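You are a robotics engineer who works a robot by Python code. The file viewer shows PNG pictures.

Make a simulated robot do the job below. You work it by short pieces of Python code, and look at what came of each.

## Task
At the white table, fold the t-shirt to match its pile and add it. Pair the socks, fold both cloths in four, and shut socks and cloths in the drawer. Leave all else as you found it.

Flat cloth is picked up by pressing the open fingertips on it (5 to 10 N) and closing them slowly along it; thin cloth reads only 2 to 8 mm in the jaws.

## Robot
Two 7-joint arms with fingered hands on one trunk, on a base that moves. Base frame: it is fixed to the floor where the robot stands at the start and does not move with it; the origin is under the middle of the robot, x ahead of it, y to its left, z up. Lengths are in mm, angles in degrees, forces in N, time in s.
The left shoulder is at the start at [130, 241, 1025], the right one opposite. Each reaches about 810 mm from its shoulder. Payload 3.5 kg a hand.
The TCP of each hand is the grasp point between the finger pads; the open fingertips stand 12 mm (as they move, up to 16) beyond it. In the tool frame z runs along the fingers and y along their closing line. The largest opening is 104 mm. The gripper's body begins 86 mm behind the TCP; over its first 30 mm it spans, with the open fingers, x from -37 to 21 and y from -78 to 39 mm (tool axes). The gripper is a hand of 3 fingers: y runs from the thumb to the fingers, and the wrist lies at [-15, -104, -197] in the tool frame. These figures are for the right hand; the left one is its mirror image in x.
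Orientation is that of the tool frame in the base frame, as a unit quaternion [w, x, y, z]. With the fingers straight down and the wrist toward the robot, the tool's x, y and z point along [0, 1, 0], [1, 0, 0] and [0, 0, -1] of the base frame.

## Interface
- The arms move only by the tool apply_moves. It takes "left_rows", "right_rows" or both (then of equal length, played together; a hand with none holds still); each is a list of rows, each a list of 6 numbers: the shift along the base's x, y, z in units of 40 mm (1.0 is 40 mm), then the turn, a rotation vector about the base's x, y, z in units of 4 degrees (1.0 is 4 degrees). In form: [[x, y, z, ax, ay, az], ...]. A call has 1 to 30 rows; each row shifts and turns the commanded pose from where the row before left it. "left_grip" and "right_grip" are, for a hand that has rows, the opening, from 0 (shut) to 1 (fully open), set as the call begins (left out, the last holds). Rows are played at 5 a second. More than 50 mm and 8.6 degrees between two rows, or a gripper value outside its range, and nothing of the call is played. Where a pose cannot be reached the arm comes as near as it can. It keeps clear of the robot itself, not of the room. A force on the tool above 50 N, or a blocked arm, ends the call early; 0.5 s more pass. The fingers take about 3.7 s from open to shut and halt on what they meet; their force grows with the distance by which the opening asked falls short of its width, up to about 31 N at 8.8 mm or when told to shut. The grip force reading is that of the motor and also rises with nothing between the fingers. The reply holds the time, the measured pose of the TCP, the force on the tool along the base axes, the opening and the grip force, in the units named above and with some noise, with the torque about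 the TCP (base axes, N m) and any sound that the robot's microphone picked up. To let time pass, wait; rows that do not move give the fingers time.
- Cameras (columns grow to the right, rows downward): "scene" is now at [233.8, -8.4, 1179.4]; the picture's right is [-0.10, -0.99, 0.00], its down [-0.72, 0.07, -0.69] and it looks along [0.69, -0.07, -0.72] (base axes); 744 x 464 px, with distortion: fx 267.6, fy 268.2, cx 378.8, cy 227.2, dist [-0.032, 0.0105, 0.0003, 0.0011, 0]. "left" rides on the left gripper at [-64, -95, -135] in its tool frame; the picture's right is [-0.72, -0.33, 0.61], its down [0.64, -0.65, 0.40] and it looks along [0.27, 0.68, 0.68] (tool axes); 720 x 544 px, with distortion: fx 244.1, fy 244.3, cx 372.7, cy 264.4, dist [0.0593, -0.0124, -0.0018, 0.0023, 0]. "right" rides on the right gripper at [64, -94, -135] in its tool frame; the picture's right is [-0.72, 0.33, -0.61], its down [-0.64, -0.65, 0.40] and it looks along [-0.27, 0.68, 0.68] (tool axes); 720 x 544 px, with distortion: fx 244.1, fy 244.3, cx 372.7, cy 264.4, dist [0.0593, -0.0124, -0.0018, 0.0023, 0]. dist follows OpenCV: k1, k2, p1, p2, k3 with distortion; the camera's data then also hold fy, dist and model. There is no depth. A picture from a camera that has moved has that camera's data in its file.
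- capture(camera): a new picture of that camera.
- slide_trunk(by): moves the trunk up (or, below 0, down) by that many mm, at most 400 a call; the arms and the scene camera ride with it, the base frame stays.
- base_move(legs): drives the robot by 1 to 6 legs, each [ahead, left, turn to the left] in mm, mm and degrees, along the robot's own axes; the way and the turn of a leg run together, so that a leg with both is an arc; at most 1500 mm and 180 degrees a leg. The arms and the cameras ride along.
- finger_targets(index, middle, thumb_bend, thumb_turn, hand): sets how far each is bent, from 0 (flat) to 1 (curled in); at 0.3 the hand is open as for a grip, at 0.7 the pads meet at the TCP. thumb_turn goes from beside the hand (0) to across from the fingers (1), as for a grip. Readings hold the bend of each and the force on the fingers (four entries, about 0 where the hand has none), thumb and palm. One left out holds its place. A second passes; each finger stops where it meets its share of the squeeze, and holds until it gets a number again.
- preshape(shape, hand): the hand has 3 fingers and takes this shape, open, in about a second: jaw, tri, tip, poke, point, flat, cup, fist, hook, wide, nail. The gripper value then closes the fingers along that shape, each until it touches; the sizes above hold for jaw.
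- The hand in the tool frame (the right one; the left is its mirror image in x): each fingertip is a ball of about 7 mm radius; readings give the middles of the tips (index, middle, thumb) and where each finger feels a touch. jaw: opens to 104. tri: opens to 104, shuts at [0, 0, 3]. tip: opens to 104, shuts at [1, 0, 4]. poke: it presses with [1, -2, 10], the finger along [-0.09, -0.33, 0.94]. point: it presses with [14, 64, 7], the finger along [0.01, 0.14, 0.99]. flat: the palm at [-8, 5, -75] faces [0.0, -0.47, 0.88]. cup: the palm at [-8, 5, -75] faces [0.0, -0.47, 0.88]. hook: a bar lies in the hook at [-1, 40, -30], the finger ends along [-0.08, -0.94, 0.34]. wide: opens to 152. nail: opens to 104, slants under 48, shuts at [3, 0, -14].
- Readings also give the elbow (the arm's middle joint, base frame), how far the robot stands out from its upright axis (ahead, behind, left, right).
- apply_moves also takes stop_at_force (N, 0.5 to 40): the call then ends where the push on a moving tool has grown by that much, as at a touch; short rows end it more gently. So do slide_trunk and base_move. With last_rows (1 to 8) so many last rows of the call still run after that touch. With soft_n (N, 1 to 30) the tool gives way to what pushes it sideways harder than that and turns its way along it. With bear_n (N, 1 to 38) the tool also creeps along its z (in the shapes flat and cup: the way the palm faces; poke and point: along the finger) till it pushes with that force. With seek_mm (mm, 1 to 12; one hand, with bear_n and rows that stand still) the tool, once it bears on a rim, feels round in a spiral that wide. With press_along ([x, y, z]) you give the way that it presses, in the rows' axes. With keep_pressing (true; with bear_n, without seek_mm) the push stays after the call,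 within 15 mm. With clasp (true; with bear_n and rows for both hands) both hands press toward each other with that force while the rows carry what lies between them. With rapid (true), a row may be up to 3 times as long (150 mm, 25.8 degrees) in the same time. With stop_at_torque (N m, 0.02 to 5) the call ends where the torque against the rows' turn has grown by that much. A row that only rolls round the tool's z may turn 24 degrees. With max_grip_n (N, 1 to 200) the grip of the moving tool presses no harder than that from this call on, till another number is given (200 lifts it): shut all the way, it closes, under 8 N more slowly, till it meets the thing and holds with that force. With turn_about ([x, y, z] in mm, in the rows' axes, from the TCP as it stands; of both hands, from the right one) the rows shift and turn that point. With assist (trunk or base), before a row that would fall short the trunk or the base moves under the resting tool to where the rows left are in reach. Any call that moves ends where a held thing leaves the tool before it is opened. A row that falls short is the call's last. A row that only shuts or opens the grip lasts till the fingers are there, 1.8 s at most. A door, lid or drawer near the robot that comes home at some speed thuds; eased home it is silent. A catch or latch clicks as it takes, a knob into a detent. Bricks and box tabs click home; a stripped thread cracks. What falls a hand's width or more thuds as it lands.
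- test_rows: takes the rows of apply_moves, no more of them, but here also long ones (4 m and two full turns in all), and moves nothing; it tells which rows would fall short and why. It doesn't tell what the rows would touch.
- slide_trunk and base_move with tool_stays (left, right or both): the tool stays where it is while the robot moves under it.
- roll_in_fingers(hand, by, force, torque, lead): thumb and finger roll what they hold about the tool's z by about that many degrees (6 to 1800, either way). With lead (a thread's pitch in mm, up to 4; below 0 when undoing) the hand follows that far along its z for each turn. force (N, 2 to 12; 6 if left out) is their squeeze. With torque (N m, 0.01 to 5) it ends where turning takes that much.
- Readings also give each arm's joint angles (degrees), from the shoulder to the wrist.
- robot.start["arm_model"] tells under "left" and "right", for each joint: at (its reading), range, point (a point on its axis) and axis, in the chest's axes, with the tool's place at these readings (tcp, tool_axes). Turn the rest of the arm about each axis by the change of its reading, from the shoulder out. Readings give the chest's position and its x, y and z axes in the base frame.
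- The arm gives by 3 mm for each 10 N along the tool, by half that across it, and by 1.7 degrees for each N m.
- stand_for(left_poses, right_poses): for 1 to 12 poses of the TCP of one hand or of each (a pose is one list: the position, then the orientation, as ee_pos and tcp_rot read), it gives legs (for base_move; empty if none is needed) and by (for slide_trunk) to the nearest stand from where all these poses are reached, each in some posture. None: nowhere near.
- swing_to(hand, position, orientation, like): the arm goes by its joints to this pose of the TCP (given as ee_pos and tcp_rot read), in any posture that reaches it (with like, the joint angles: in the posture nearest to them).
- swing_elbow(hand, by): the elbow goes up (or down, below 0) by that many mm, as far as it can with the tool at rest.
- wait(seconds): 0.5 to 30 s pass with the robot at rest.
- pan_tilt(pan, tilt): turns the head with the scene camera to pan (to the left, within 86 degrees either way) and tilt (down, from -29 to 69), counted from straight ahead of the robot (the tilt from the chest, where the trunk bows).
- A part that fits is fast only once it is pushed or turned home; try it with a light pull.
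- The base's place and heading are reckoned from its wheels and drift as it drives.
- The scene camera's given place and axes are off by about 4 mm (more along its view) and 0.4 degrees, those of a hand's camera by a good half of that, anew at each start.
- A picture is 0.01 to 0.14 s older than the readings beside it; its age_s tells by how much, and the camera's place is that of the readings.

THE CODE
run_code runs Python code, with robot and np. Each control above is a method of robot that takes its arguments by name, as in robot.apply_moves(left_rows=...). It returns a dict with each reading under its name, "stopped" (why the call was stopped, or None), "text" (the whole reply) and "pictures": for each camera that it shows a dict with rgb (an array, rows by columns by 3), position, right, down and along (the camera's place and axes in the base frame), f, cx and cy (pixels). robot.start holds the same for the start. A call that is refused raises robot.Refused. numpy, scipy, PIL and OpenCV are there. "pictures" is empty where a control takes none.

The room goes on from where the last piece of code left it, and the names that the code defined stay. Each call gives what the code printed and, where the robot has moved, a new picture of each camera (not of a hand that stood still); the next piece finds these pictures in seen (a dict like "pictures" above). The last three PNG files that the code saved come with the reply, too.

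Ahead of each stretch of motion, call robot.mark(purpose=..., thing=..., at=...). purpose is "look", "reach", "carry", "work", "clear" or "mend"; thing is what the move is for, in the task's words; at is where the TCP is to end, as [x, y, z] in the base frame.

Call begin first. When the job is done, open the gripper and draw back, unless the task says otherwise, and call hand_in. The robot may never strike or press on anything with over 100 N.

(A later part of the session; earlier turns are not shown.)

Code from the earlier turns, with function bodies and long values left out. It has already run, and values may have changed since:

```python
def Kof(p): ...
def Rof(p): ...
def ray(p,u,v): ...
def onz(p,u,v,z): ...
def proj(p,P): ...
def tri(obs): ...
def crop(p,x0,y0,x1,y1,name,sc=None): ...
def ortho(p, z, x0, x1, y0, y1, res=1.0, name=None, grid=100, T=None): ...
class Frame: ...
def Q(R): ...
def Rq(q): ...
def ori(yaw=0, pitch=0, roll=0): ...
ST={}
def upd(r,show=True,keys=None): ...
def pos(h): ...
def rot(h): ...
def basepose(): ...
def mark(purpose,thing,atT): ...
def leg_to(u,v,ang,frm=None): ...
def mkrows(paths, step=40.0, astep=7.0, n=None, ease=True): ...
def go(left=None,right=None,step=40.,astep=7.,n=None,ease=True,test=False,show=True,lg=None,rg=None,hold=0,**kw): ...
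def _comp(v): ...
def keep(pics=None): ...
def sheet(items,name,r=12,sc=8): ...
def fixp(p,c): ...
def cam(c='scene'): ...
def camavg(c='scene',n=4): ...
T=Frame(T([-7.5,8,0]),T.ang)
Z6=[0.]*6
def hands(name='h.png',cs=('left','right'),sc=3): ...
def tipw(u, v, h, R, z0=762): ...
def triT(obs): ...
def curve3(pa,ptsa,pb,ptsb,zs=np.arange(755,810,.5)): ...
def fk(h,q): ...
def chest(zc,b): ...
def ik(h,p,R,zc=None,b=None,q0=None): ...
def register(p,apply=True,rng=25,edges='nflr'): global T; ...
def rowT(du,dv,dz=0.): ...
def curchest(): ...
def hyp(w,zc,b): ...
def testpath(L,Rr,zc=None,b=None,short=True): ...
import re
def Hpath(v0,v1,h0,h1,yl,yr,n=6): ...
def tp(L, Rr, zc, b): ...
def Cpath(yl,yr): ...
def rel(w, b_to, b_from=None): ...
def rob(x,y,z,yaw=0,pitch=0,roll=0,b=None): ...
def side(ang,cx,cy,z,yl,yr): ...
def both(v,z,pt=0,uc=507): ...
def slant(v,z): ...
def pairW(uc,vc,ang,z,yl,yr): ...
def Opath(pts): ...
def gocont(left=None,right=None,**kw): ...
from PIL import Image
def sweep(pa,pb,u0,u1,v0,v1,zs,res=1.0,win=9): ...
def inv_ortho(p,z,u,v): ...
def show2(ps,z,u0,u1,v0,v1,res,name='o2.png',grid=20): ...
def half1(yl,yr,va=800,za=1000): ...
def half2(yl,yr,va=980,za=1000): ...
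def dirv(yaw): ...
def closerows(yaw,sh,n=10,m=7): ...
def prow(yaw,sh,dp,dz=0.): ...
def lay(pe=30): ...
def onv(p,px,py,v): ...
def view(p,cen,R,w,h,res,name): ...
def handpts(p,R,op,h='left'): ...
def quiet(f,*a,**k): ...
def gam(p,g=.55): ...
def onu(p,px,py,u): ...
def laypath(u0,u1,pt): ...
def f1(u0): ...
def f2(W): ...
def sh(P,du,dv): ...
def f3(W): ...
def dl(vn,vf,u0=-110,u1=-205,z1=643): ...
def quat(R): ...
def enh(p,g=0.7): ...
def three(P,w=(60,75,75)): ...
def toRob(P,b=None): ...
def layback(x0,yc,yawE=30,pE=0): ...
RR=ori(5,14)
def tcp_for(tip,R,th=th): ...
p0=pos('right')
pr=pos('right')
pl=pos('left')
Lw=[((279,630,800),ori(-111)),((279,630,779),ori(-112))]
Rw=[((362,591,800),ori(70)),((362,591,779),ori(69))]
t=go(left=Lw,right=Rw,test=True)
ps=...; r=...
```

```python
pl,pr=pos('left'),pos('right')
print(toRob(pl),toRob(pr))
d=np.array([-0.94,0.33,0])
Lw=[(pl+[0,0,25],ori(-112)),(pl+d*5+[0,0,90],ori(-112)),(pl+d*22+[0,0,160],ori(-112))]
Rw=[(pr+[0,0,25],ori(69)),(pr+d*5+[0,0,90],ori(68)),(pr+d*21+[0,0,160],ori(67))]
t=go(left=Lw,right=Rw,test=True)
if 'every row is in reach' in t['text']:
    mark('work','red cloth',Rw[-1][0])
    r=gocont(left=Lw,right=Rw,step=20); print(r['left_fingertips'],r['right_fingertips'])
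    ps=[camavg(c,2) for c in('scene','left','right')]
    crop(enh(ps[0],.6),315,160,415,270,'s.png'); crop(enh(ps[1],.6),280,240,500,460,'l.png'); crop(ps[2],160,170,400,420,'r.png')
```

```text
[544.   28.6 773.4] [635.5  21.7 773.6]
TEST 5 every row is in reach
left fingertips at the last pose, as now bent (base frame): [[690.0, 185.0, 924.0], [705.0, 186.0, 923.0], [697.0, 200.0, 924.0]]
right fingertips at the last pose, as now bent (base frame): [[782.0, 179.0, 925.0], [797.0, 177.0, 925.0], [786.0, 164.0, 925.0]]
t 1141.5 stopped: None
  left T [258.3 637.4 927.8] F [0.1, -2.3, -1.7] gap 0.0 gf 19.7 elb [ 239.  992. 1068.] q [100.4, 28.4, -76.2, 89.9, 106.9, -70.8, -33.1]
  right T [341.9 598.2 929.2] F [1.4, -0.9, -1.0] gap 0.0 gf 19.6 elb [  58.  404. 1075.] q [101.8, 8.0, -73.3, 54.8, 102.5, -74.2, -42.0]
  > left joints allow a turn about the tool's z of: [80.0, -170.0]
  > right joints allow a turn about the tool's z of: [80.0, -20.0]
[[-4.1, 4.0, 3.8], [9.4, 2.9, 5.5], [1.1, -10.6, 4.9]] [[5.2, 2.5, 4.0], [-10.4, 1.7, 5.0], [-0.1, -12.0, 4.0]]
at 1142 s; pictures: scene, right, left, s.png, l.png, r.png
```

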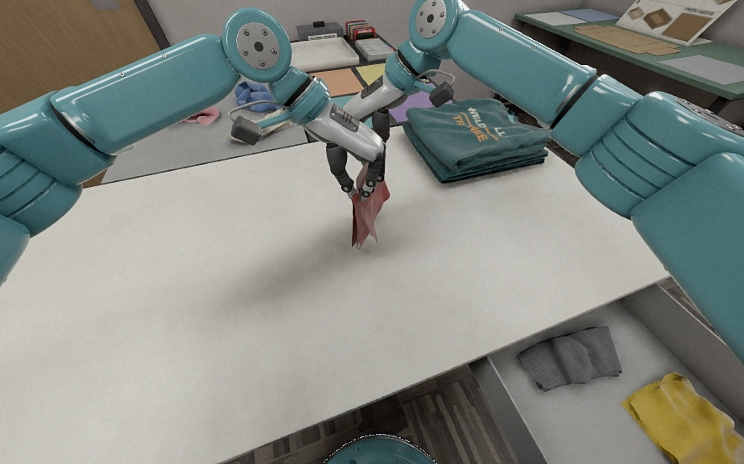

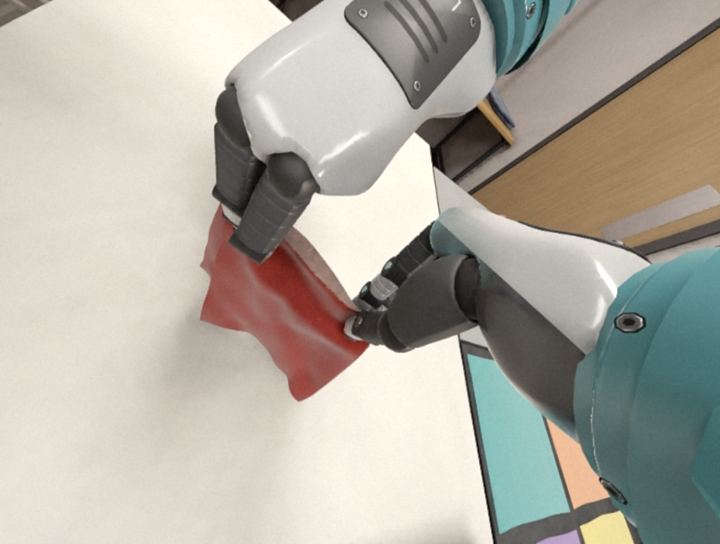

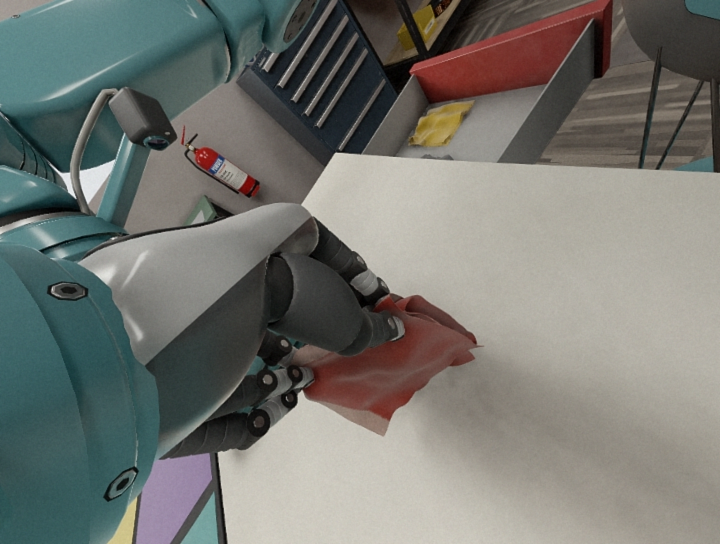

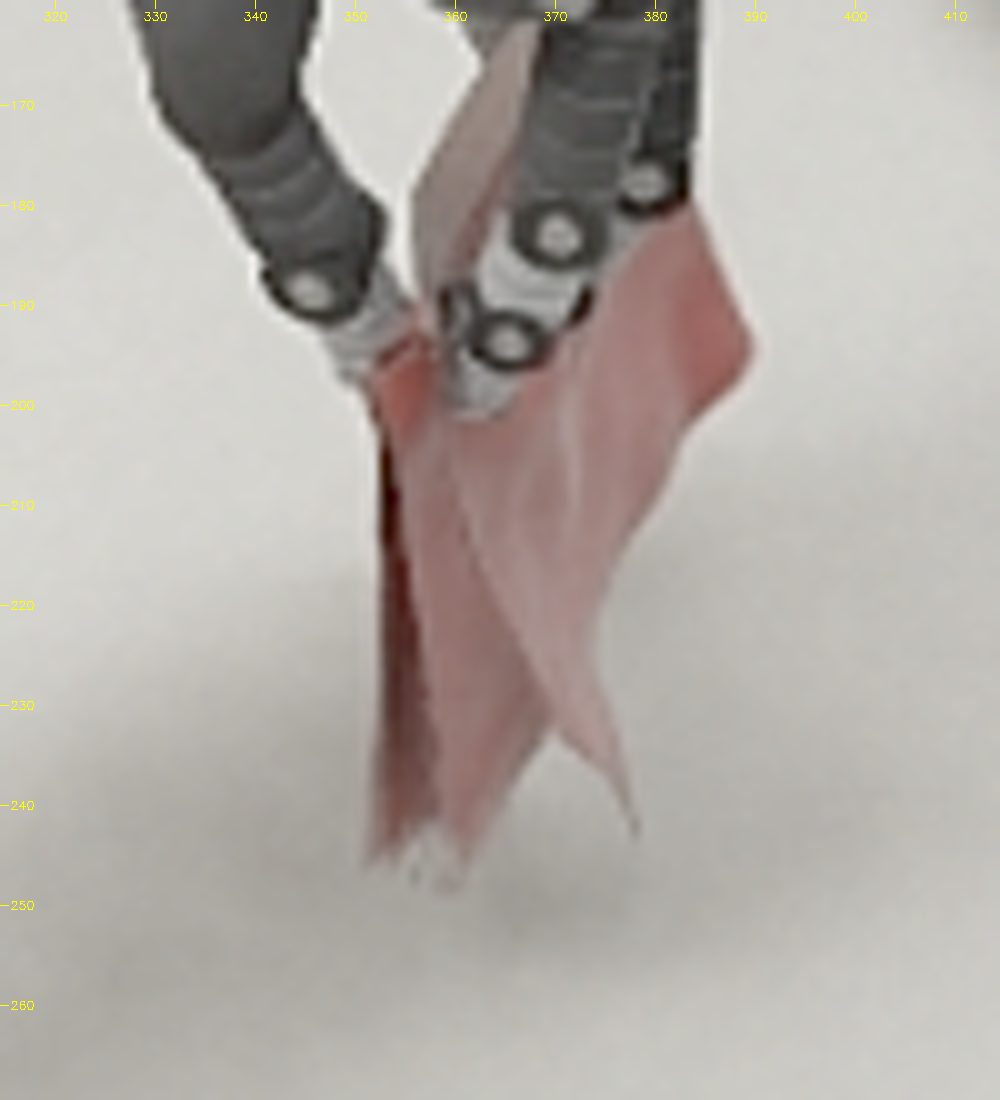

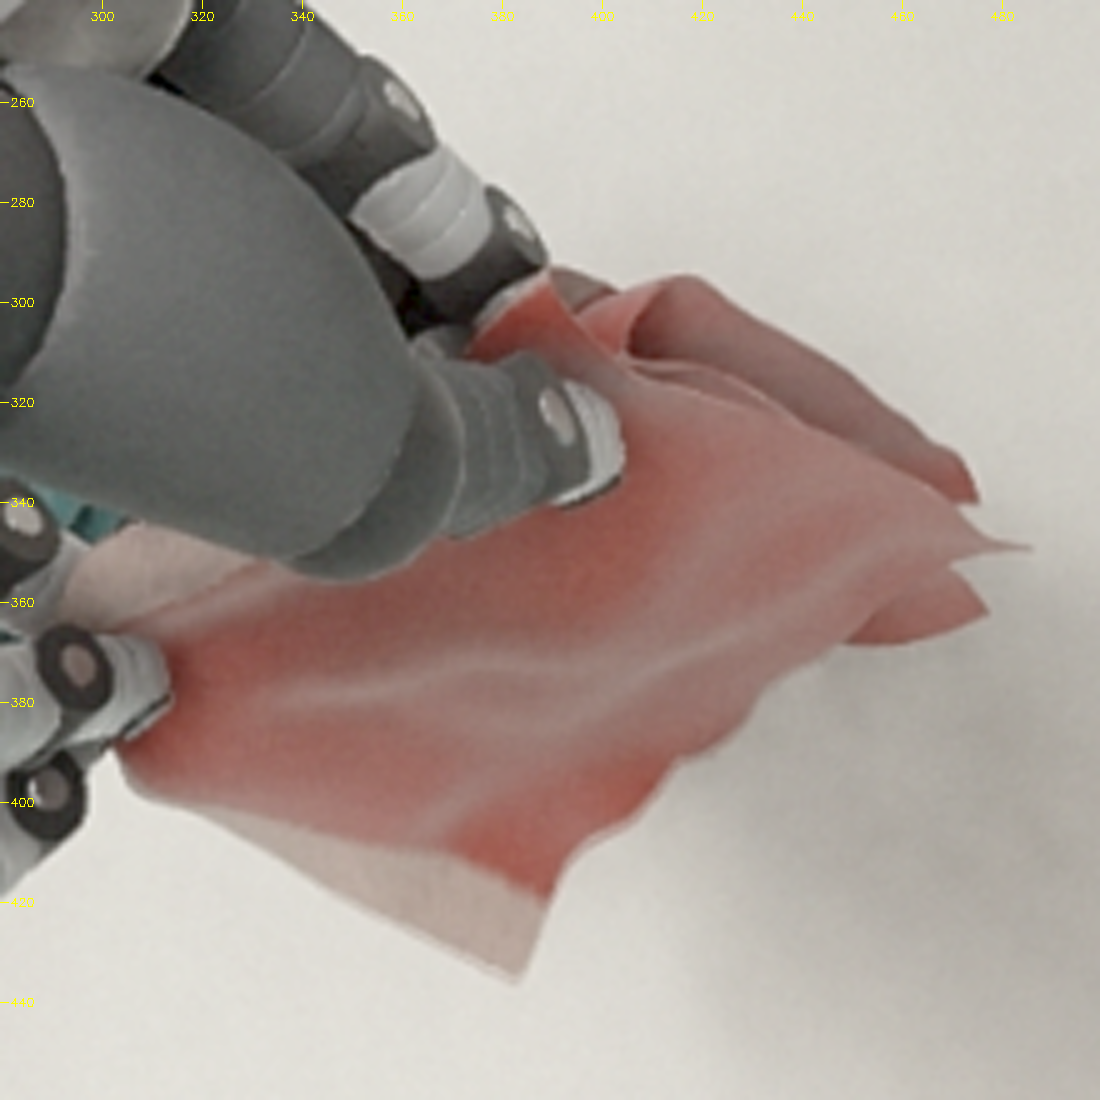

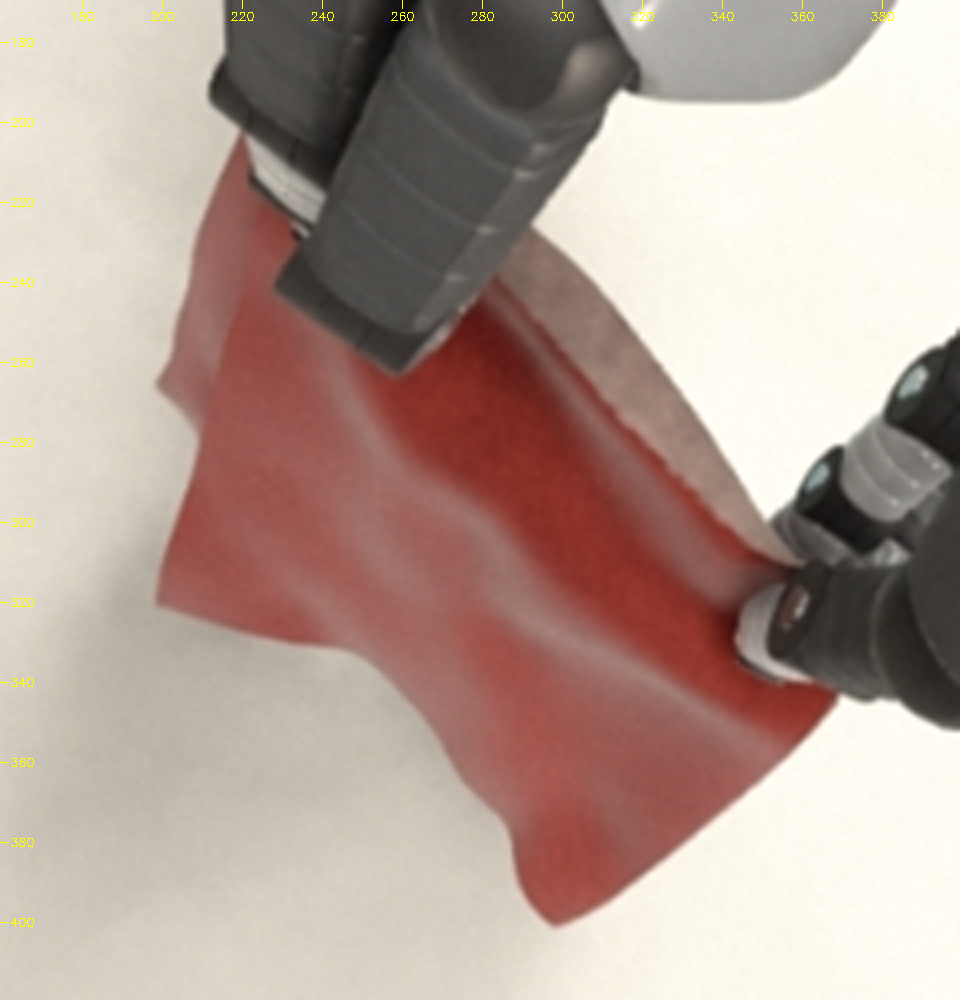

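```python
print(ST['chest position'],basepose())
def drawerpath(vn,vf,u0,lift=True):
    W=[(u0+60,860),(u0+5,815),(u0,772),(u0+14,750),(u0+52,738),(u0+98,706),(u0+130,672),(u0+143,646)]
    return [((u,vn,z),ori(180)) for u,z in W],[((u,vf,z),ori(0)) for u,z in W]
for b in ([-262,768,-60],[-262,768,-66],[-262,768,-72],[-262,768,-78],[-262,790,-70],[-262,800,-78]):
    for vn in(425,412):
        Ld,Rd=drawerpath(vn,vn-92,-268)
        t=testpath([hyp((pos('left'),rot('left')),1085,basepose()) if False else w for w in Ld],Rd,ST['chest position'][2],b,short=False)
        print(b,vn,re.findall(r'(left|right) hand would fall short: (row [\d, ]+)\(row \d+: ([^;]*); short by ([\d.]+)',t))
```

```text
[259.8, 172.7, 1084.6] [-243.9354104   782.98244312  -19.41006673]
[-262, 768, -60] 425 []
[-262, 768, -60] 412 []
[-262, 768, -66] 425 []
[-262, 768, -66] 412 []
[-262, 768, -72] 425 []
[-262, 768, -72] 412 []
[-262, 768, -78] 425 []
[-262, 768, -78] 412 []
[-262, 790, -70] 425 []
[-262, 790, -70] 412 []
[-262, 800, -78] 425 []
[-262, 800, -78] 412 []
at 1143 s; pictures: scene
```

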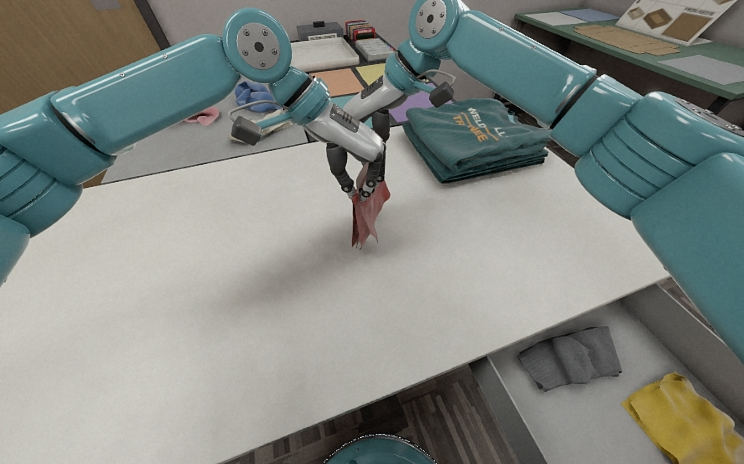

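```python
mark('carry','red cloth',(-122,333,646))
r=robot.base_move(legs=[leg_to(-258,783,-76)]); upd(r); print(basepose(),r['left_fingertips'],r['right_fingertips'])
p=camavg('scene',3); register(p,apply=False)
ps=[p,cam('left'),cam('right')]
show2([p],724,-360,60,40,560,0.6,'o2.png',grid=50)
```

```text
t 1145.8 stopped: None
  left T [-90.  285.  927.8] F [-1.6, -1.1, -1.6] gap 0.0 gf 20.2 elb [ 190.  502. 1068.] q [100.4, 28.5, -76.2, 89.9, 106.9, -70.8, -33.2]
  right T [-75.2 193.7 928.7] F [0.1, -0.8, -1.3] gap 0.0 gf 20.1 elb [-397.  318. 1075.] q [101.6, 8.0, -73.2, 54.8, 102.5, -74.1, -42.2]
[-257.3889191   783.48553726  -74.61006673] [[-4.1, 4.0, 3.8], [9.8, 2.4, 5.3], [1.1, -10.6, 4.9]] [[5.2, 2.5, 4.0], [-10.4, 1.7, 5.0], [-0.9, -12.0, 4.6]]
reg [-0.52  6.35  0.39] {'n': (22, 0.0), 'f': (0, 0.0), 'l': (0, 0.0), 'r': (19, -0.2)}
at 1146 s; pictures: scene, right, left, o2.png
```

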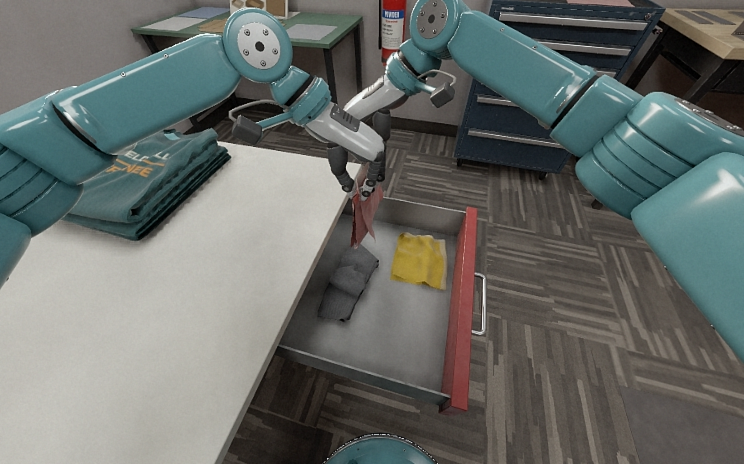

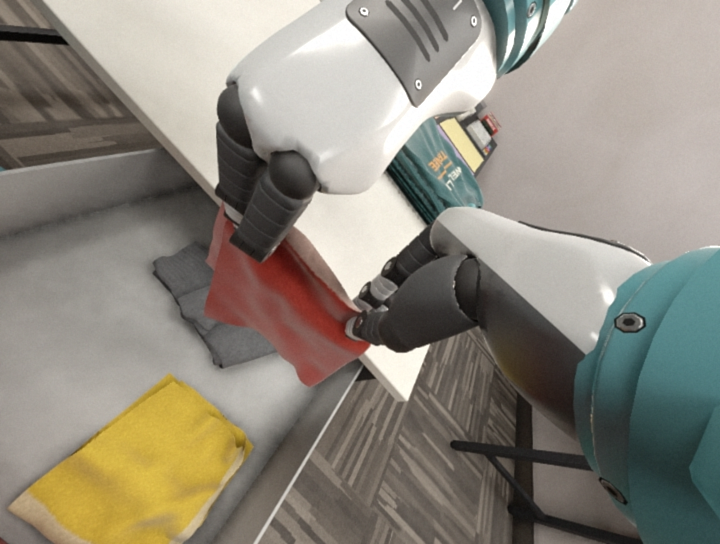

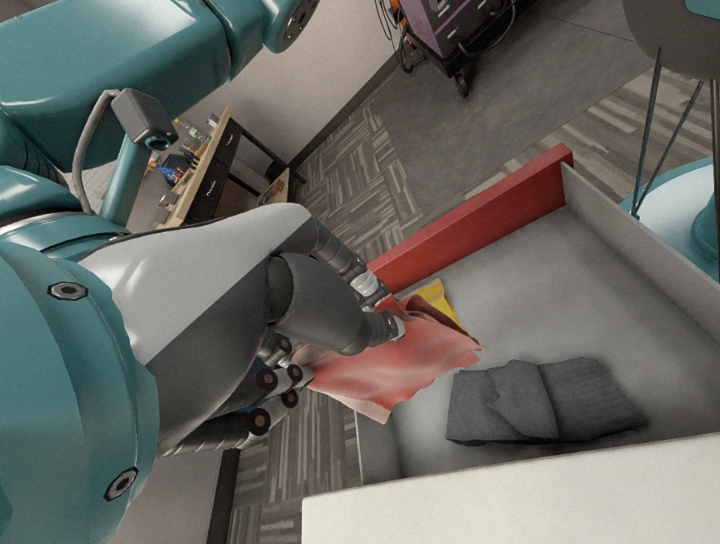

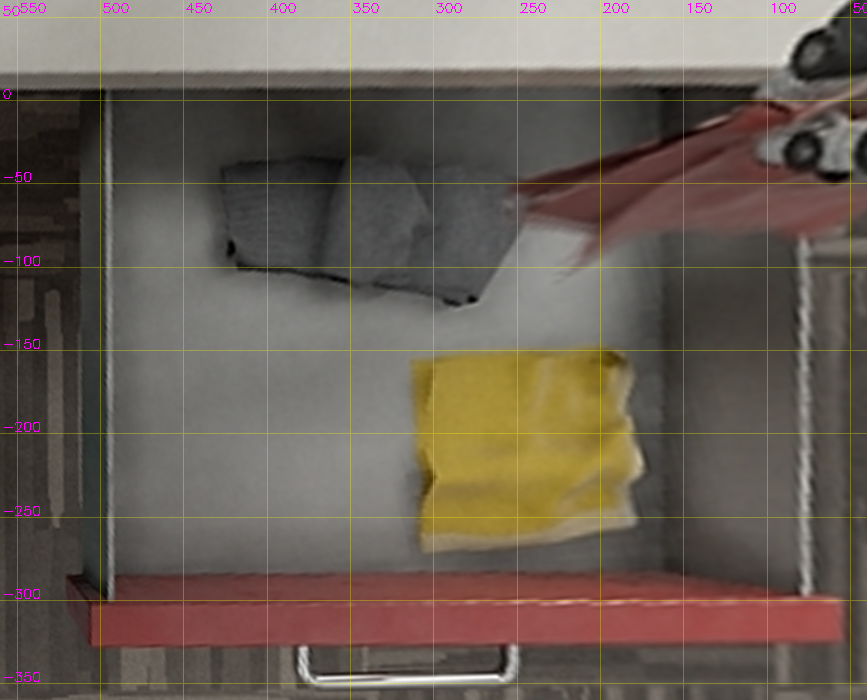

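```python
register(p)
vn,vf=415,322.7
def dpath(W,pl=0): return [((u,vn,z),ori(183,pl*s)) for u,z,s in W],[((u,vf,z),ori(2)) for u,z,s in W]
W1=[(-232,850,0),(-256,805,0),(-264,776,0)]
W2=[(-252,756,0),(-212,742,.2),(-166,712,.6),(-134,674,.9),(-120,647,1)]
L1,R1=dpath(W1); L2,R2=dpath(W2,-6)
L0=[((-165,350,905),ori(188))]; R0w=[((-158,258,905),ori(7))]
t=go(left=L0+L1+L2,right=R0w+R1+R2,test=True)
if 'every row is in reach' in t['text']:
    r=gocont(left=L0+L1,right=R0w+R1,step=20); print(r['left_fingertips'],r['right_fingertips'])
    ps=[camavg(c,2) for c in('scene','left','right')]
    crop(enh(ps[0],.7),370,240,490,400,'s.png')
```

```text
reg [-0.52  6.35  0.39] {'n': (22, 0.0), 'f': (0, 0.0), 'l': (0, 0.0), 'r': (19, -0.2)}
TEST 16 every row is in reach
left fingertips at the last pose, as now bent (base frame): [[395.0, -130.0, 643.0], [402.0, -143.0, 642.0], [410.0, -129.0, 644.0]]
right fingertips at the last pose, as now bent (base frame): [[428.0, -215.0, 643.0], [433.0, -229.0, 642.0], [417.0, -225.0, 643.0]]
t 1151.9 stopped: None
  left T [-263.8  414.8  776. ] F [-2.2, -0.5, -1.4] gap 0.0 gf 20.2 elb [113. 468. 989.] q [87.1, 12.7, -93.6, 109.2, 75.6, -51.9, -6.2]
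  right T [-264.   323.1  776.1] F [0.7, -1.4, -0.4] gap 0.0 gf 20.1 elb [-637.  378. 1000.] q [79.6, 54.5, -82.3, 120.3, 80.7, -50.2, -15.4]
  > left joints allow a turn about the tool's z of: [80.0, -70.0]
  > right joints allow a turn about the tool's z of: [80.0, -170.0]
[[-3.2, 4.4, 3.4], [9.8, 2.4, 5.3], [0.3, -10.7, 3.9]] [[5.2, 2.5, 4.0], [-10.4, 1.7, 5.0], [-0.9, -12.0, 4.6]]
at 1152 s; pictures: scene, right, left, s.png
```

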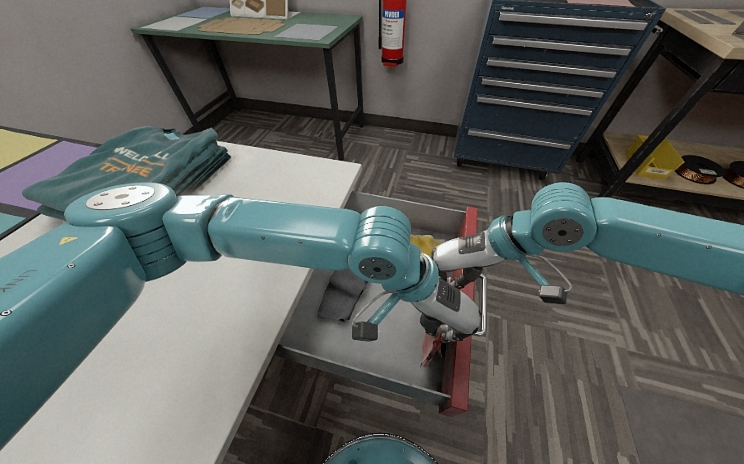

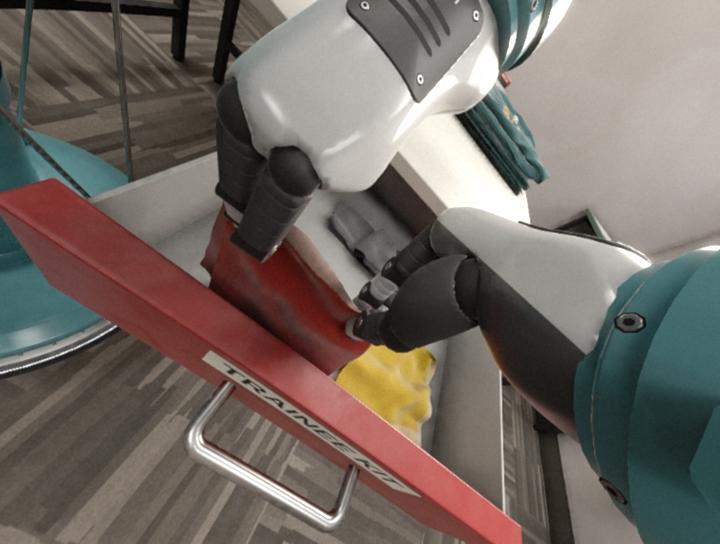

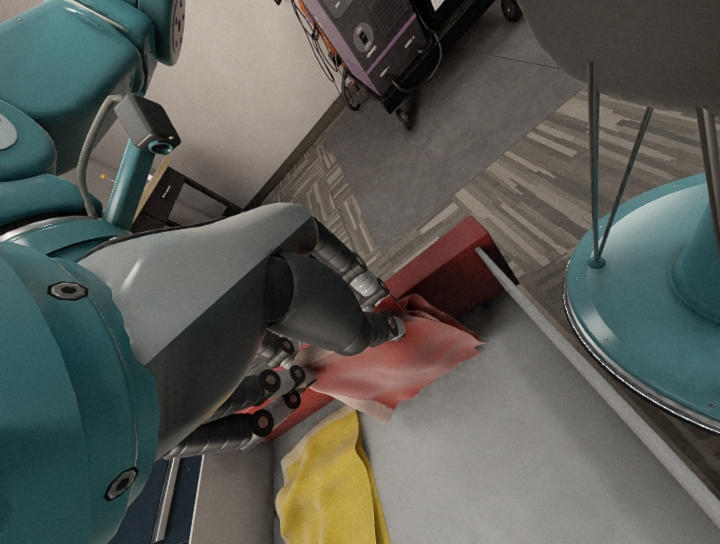

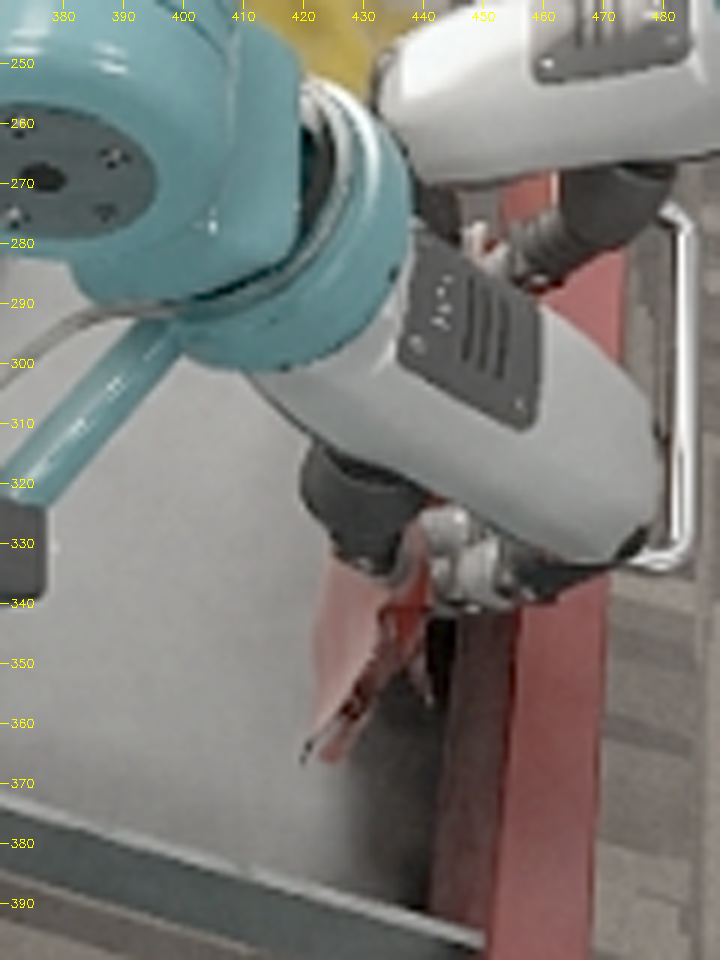

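```python
ps=[camavg(c,2) for c in('scene','left','right')]
crop(enh(ps[1],.6),290,270,510,450,'l.png'); crop(enh(ps[0],.6),405,310,460,380,'s.png')
print(triT([(ps[0],420,366.5),(ps[1],487,343)]))
print(onu(ps[1],390,421,-250) if 'onu' in globals() else '')
```

```text
(array([-252.8,  442.3,  645.4]), [1.1, 1.1])
[-250.   262.3  573.9]
at 1152 s; pictures: l.png, s.png
```

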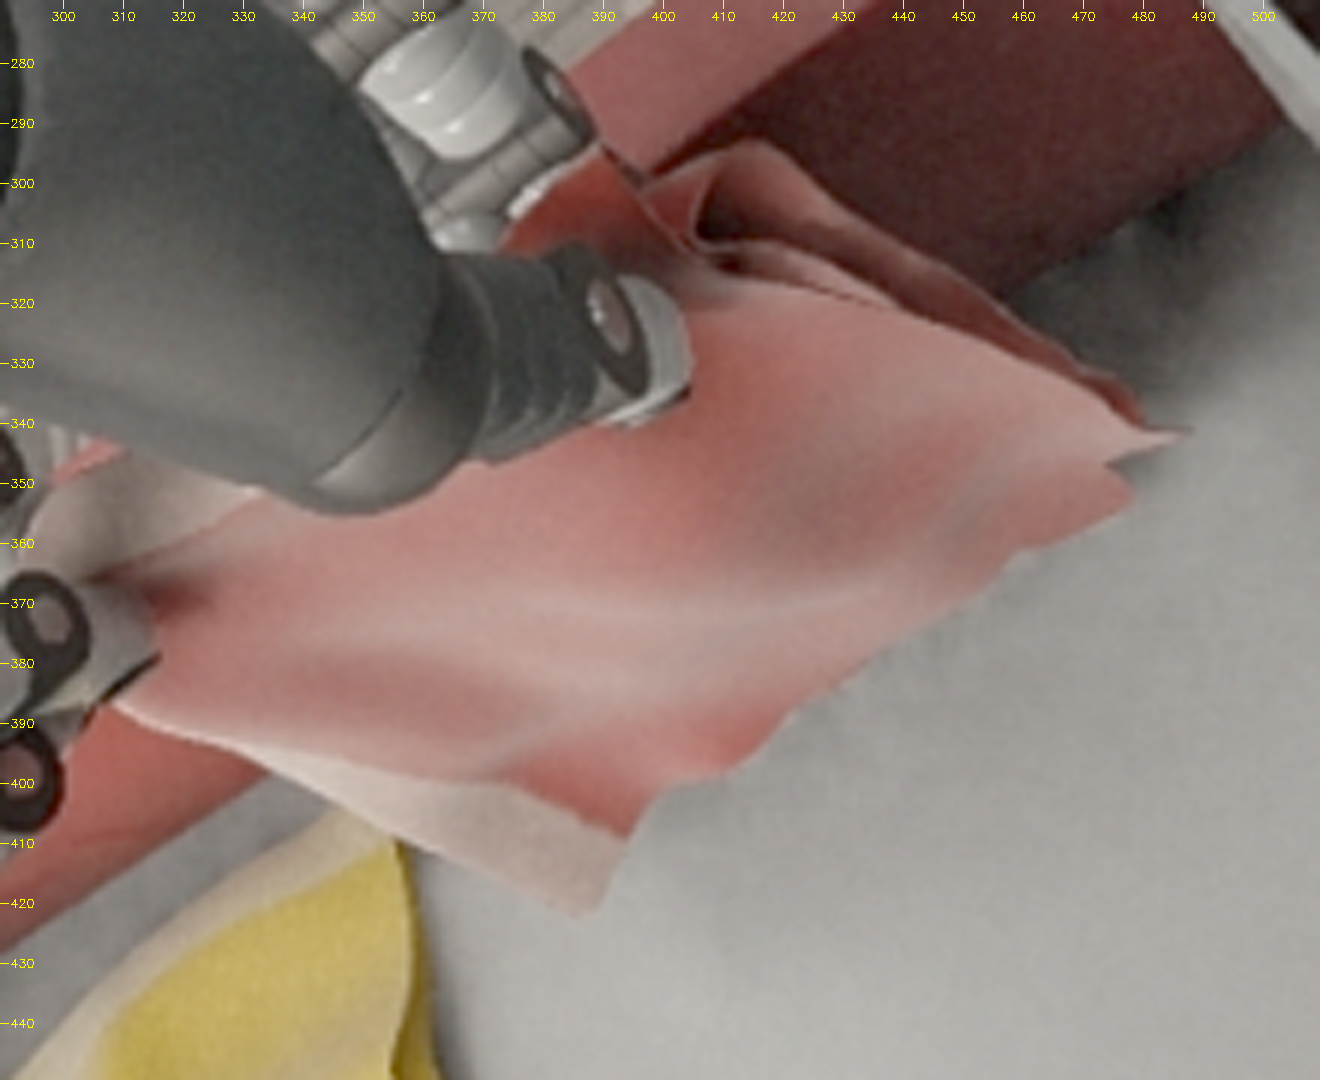

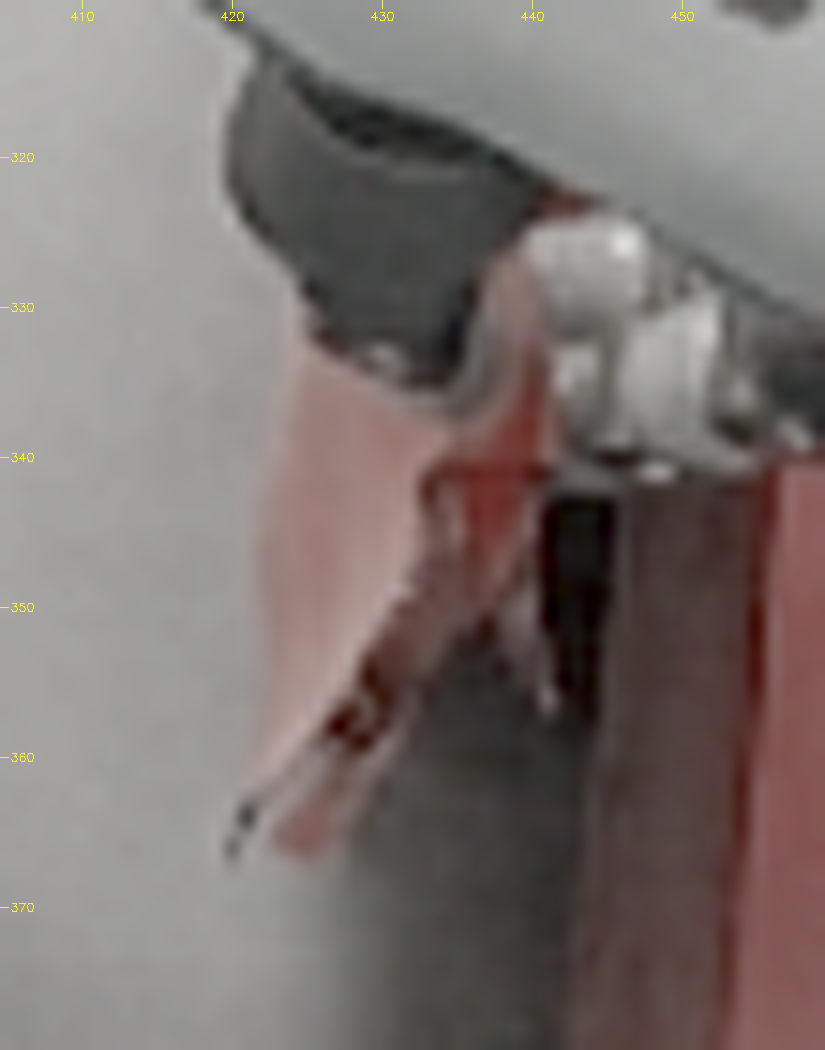

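```python
W2=[(-254,757,0),(-214,741,.2),(-172,714,.6)]
L2,R2=dpath(W2,-6)
r=gocont(left=L2,right=R2,step=13); print(r['left_fingertips'],r['right_fingertips'])
ps=[camavg(c,2) for c in('scene','left','right')]
crop(enh(ps[1],.6),290,230,510,450,'l.png'); crop(enh(ps[0],.6),370,280,460,385,'s.png'); crop(enh(ps[2],.8),130,170,400,440,'r.png')
```

```text
t 1154.5 stopped: None
  left T [-172.4  415.1  713.6] F [-2.3, -1.1, -1.2] gap 0.0 gf 20.1 elb [174. 509. 976.] q [83.4, 26.2, -99.0, 110.6, 76.1, -47.8, -18.6]
  right T [-172.1  322.9  713.1] F [1.0, -1.1, -0.4] gap 0.0 gf 19.7 elb [-548.  352.  951.] q [74.3, 35.1, -85.3, 105.1, 68.9, -47.5, -9.4]
  > left joints allow a turn about the tool's z of: [70.0, -100.0]
  > right joints allow a turn about the tool's z of: [80.0, -170.0]
[[-4.3, 4.4, 3.7], [9.8, 2.4, 5.3], [0.3, -10.7, 3.9]] [[5.2, 2.5, 4.0], [-10.4, 1.7, 5.0], [-0.9, -12.0, 4.6]]
at 1155 s; pictures: scene, right, left, l.png, s.png, r.png
```

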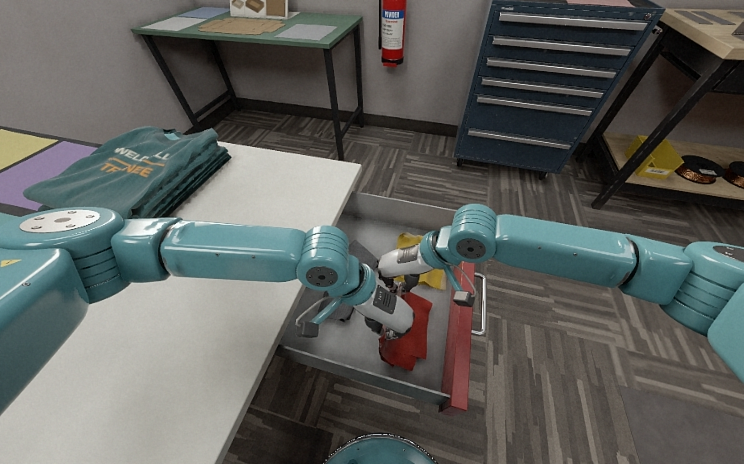

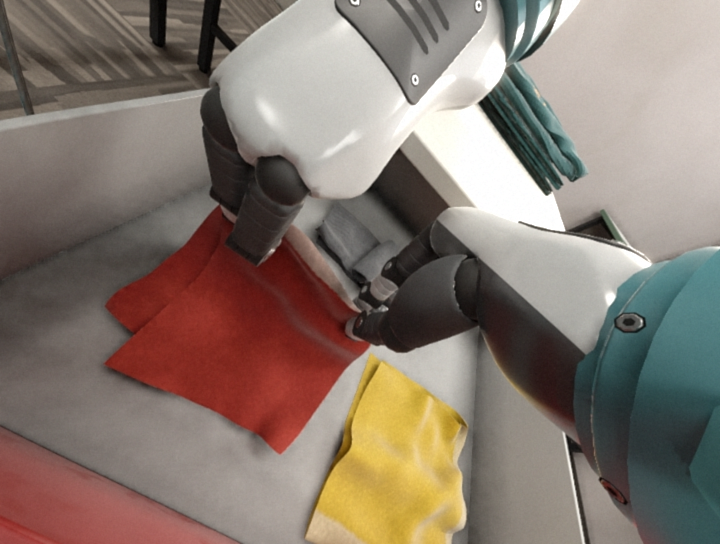

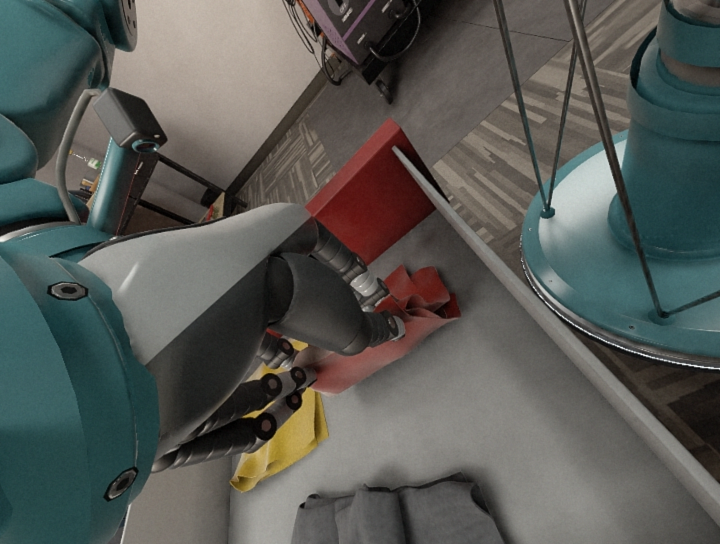

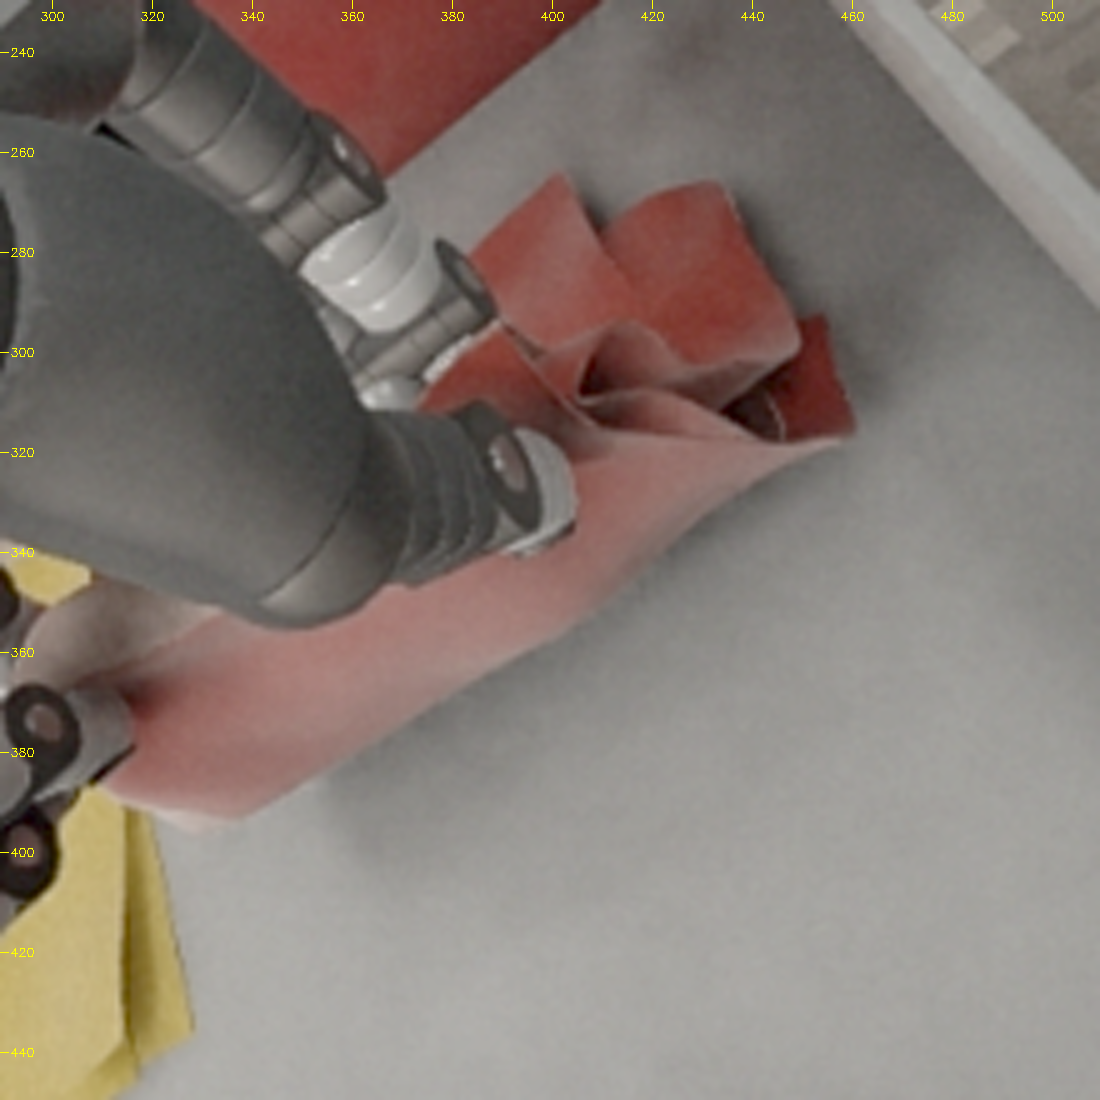

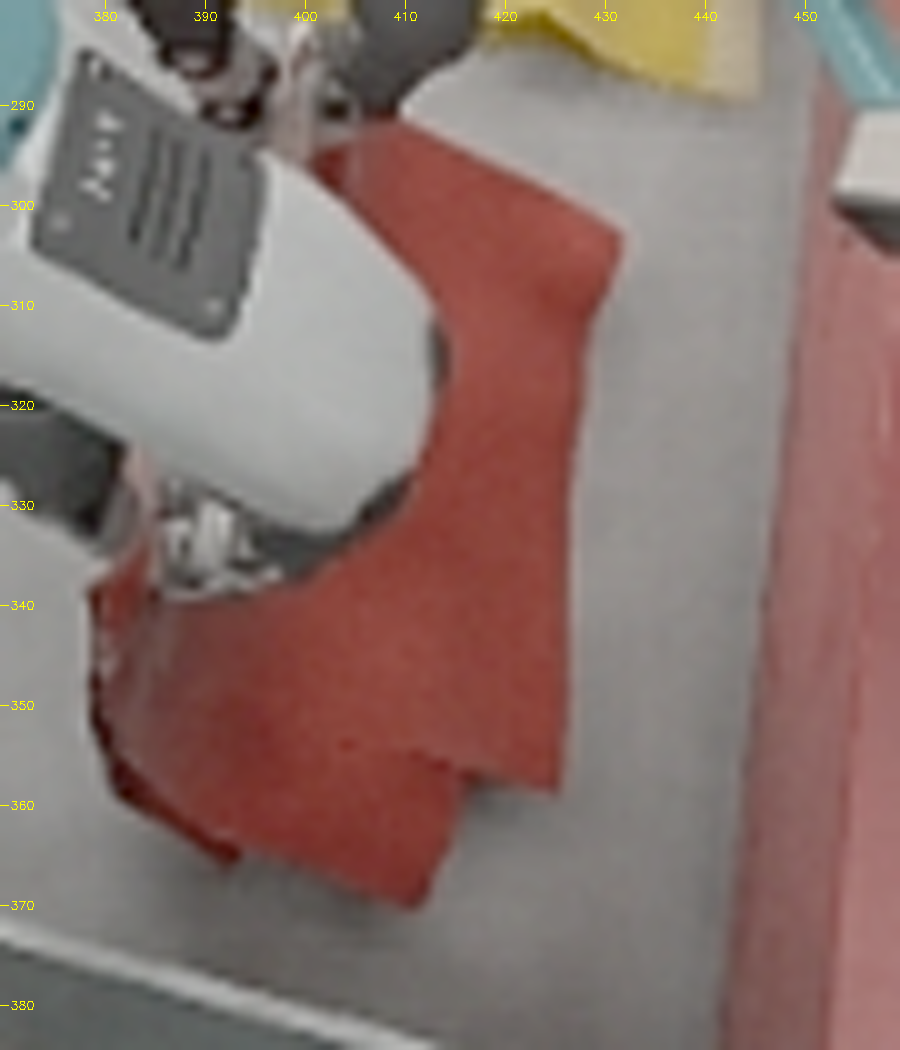

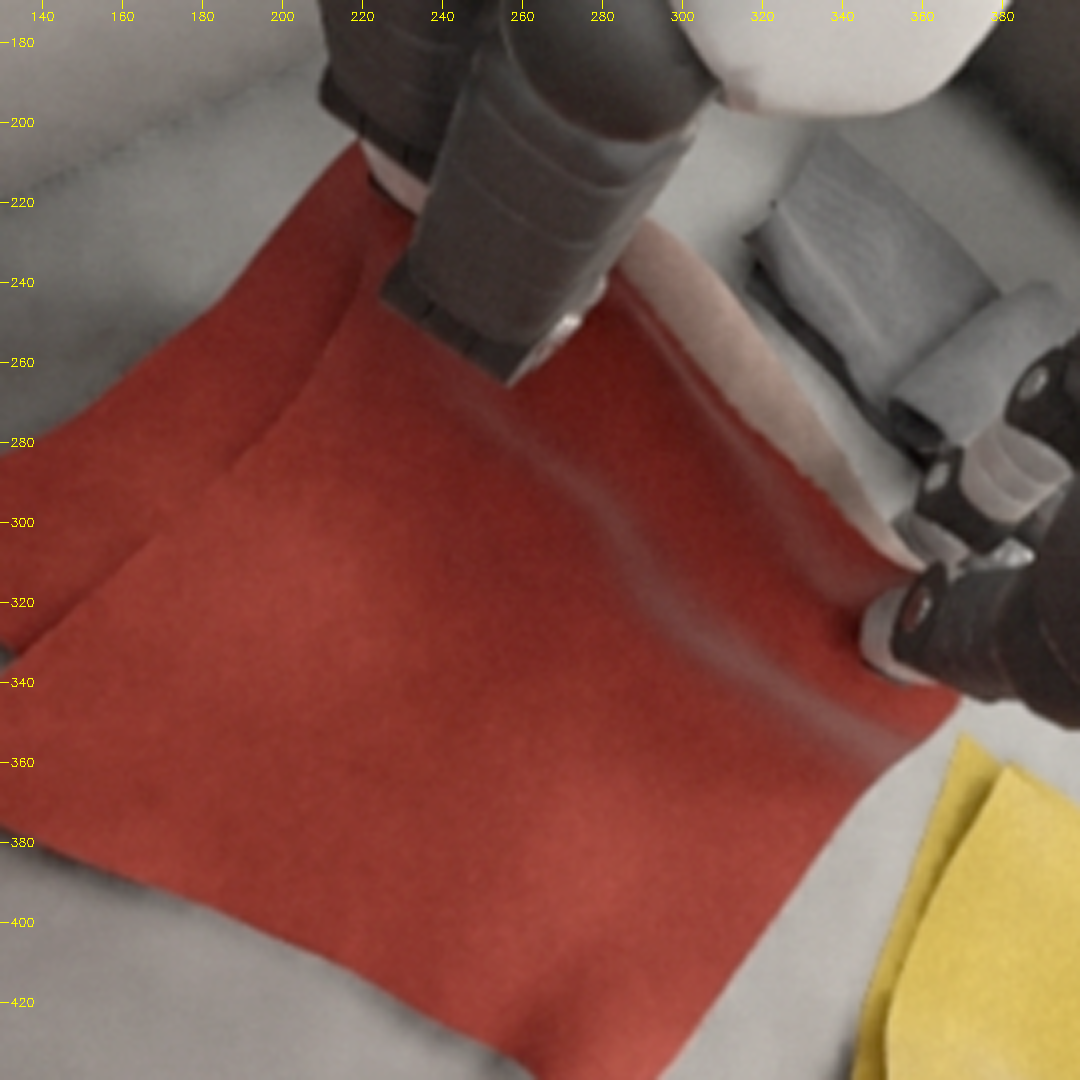

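```python
print('L1',triT([(ps[0],425.5,359),(ps[1],402,264),(ps[2],106,365)]))
print('L2',triT([(ps[0],412,370.3),(ps[1],434,266),(ps[2],105,304)]))
print('L4',triT([(ps[0],393.5,365.5),(ps[1],454.5,292.5)]))
print('far top',triT([(ps[0],432,303),(ps[2],280,453)]))
print('bend',triT([(ps[0],381.5,359),(ps[1],461,316.5)]))
print('far low', onz(ps[1],330,396,640) if False else '')
show2(ps,630,-300,-100,270,490,0.42,'o2.png')
```

```text
L1 (array([-261.6,  419.4,  626.8]), [2.1, 0.3, 2.4])
L2 (array([-237. ,  448.1,  623.3]), [3.6, 1.3, 2.6])
L4 (array([-201.7,  448.1,  614.7]), [1.6, 1.6])
far top (array([-256.7,  307.2,  656.4]), [1.1, 1.1])
bend (array([-174.9,  442.6,  621.6]), [0.4, 0.4])
far low
at 1155 s; pictures: o2.png
```

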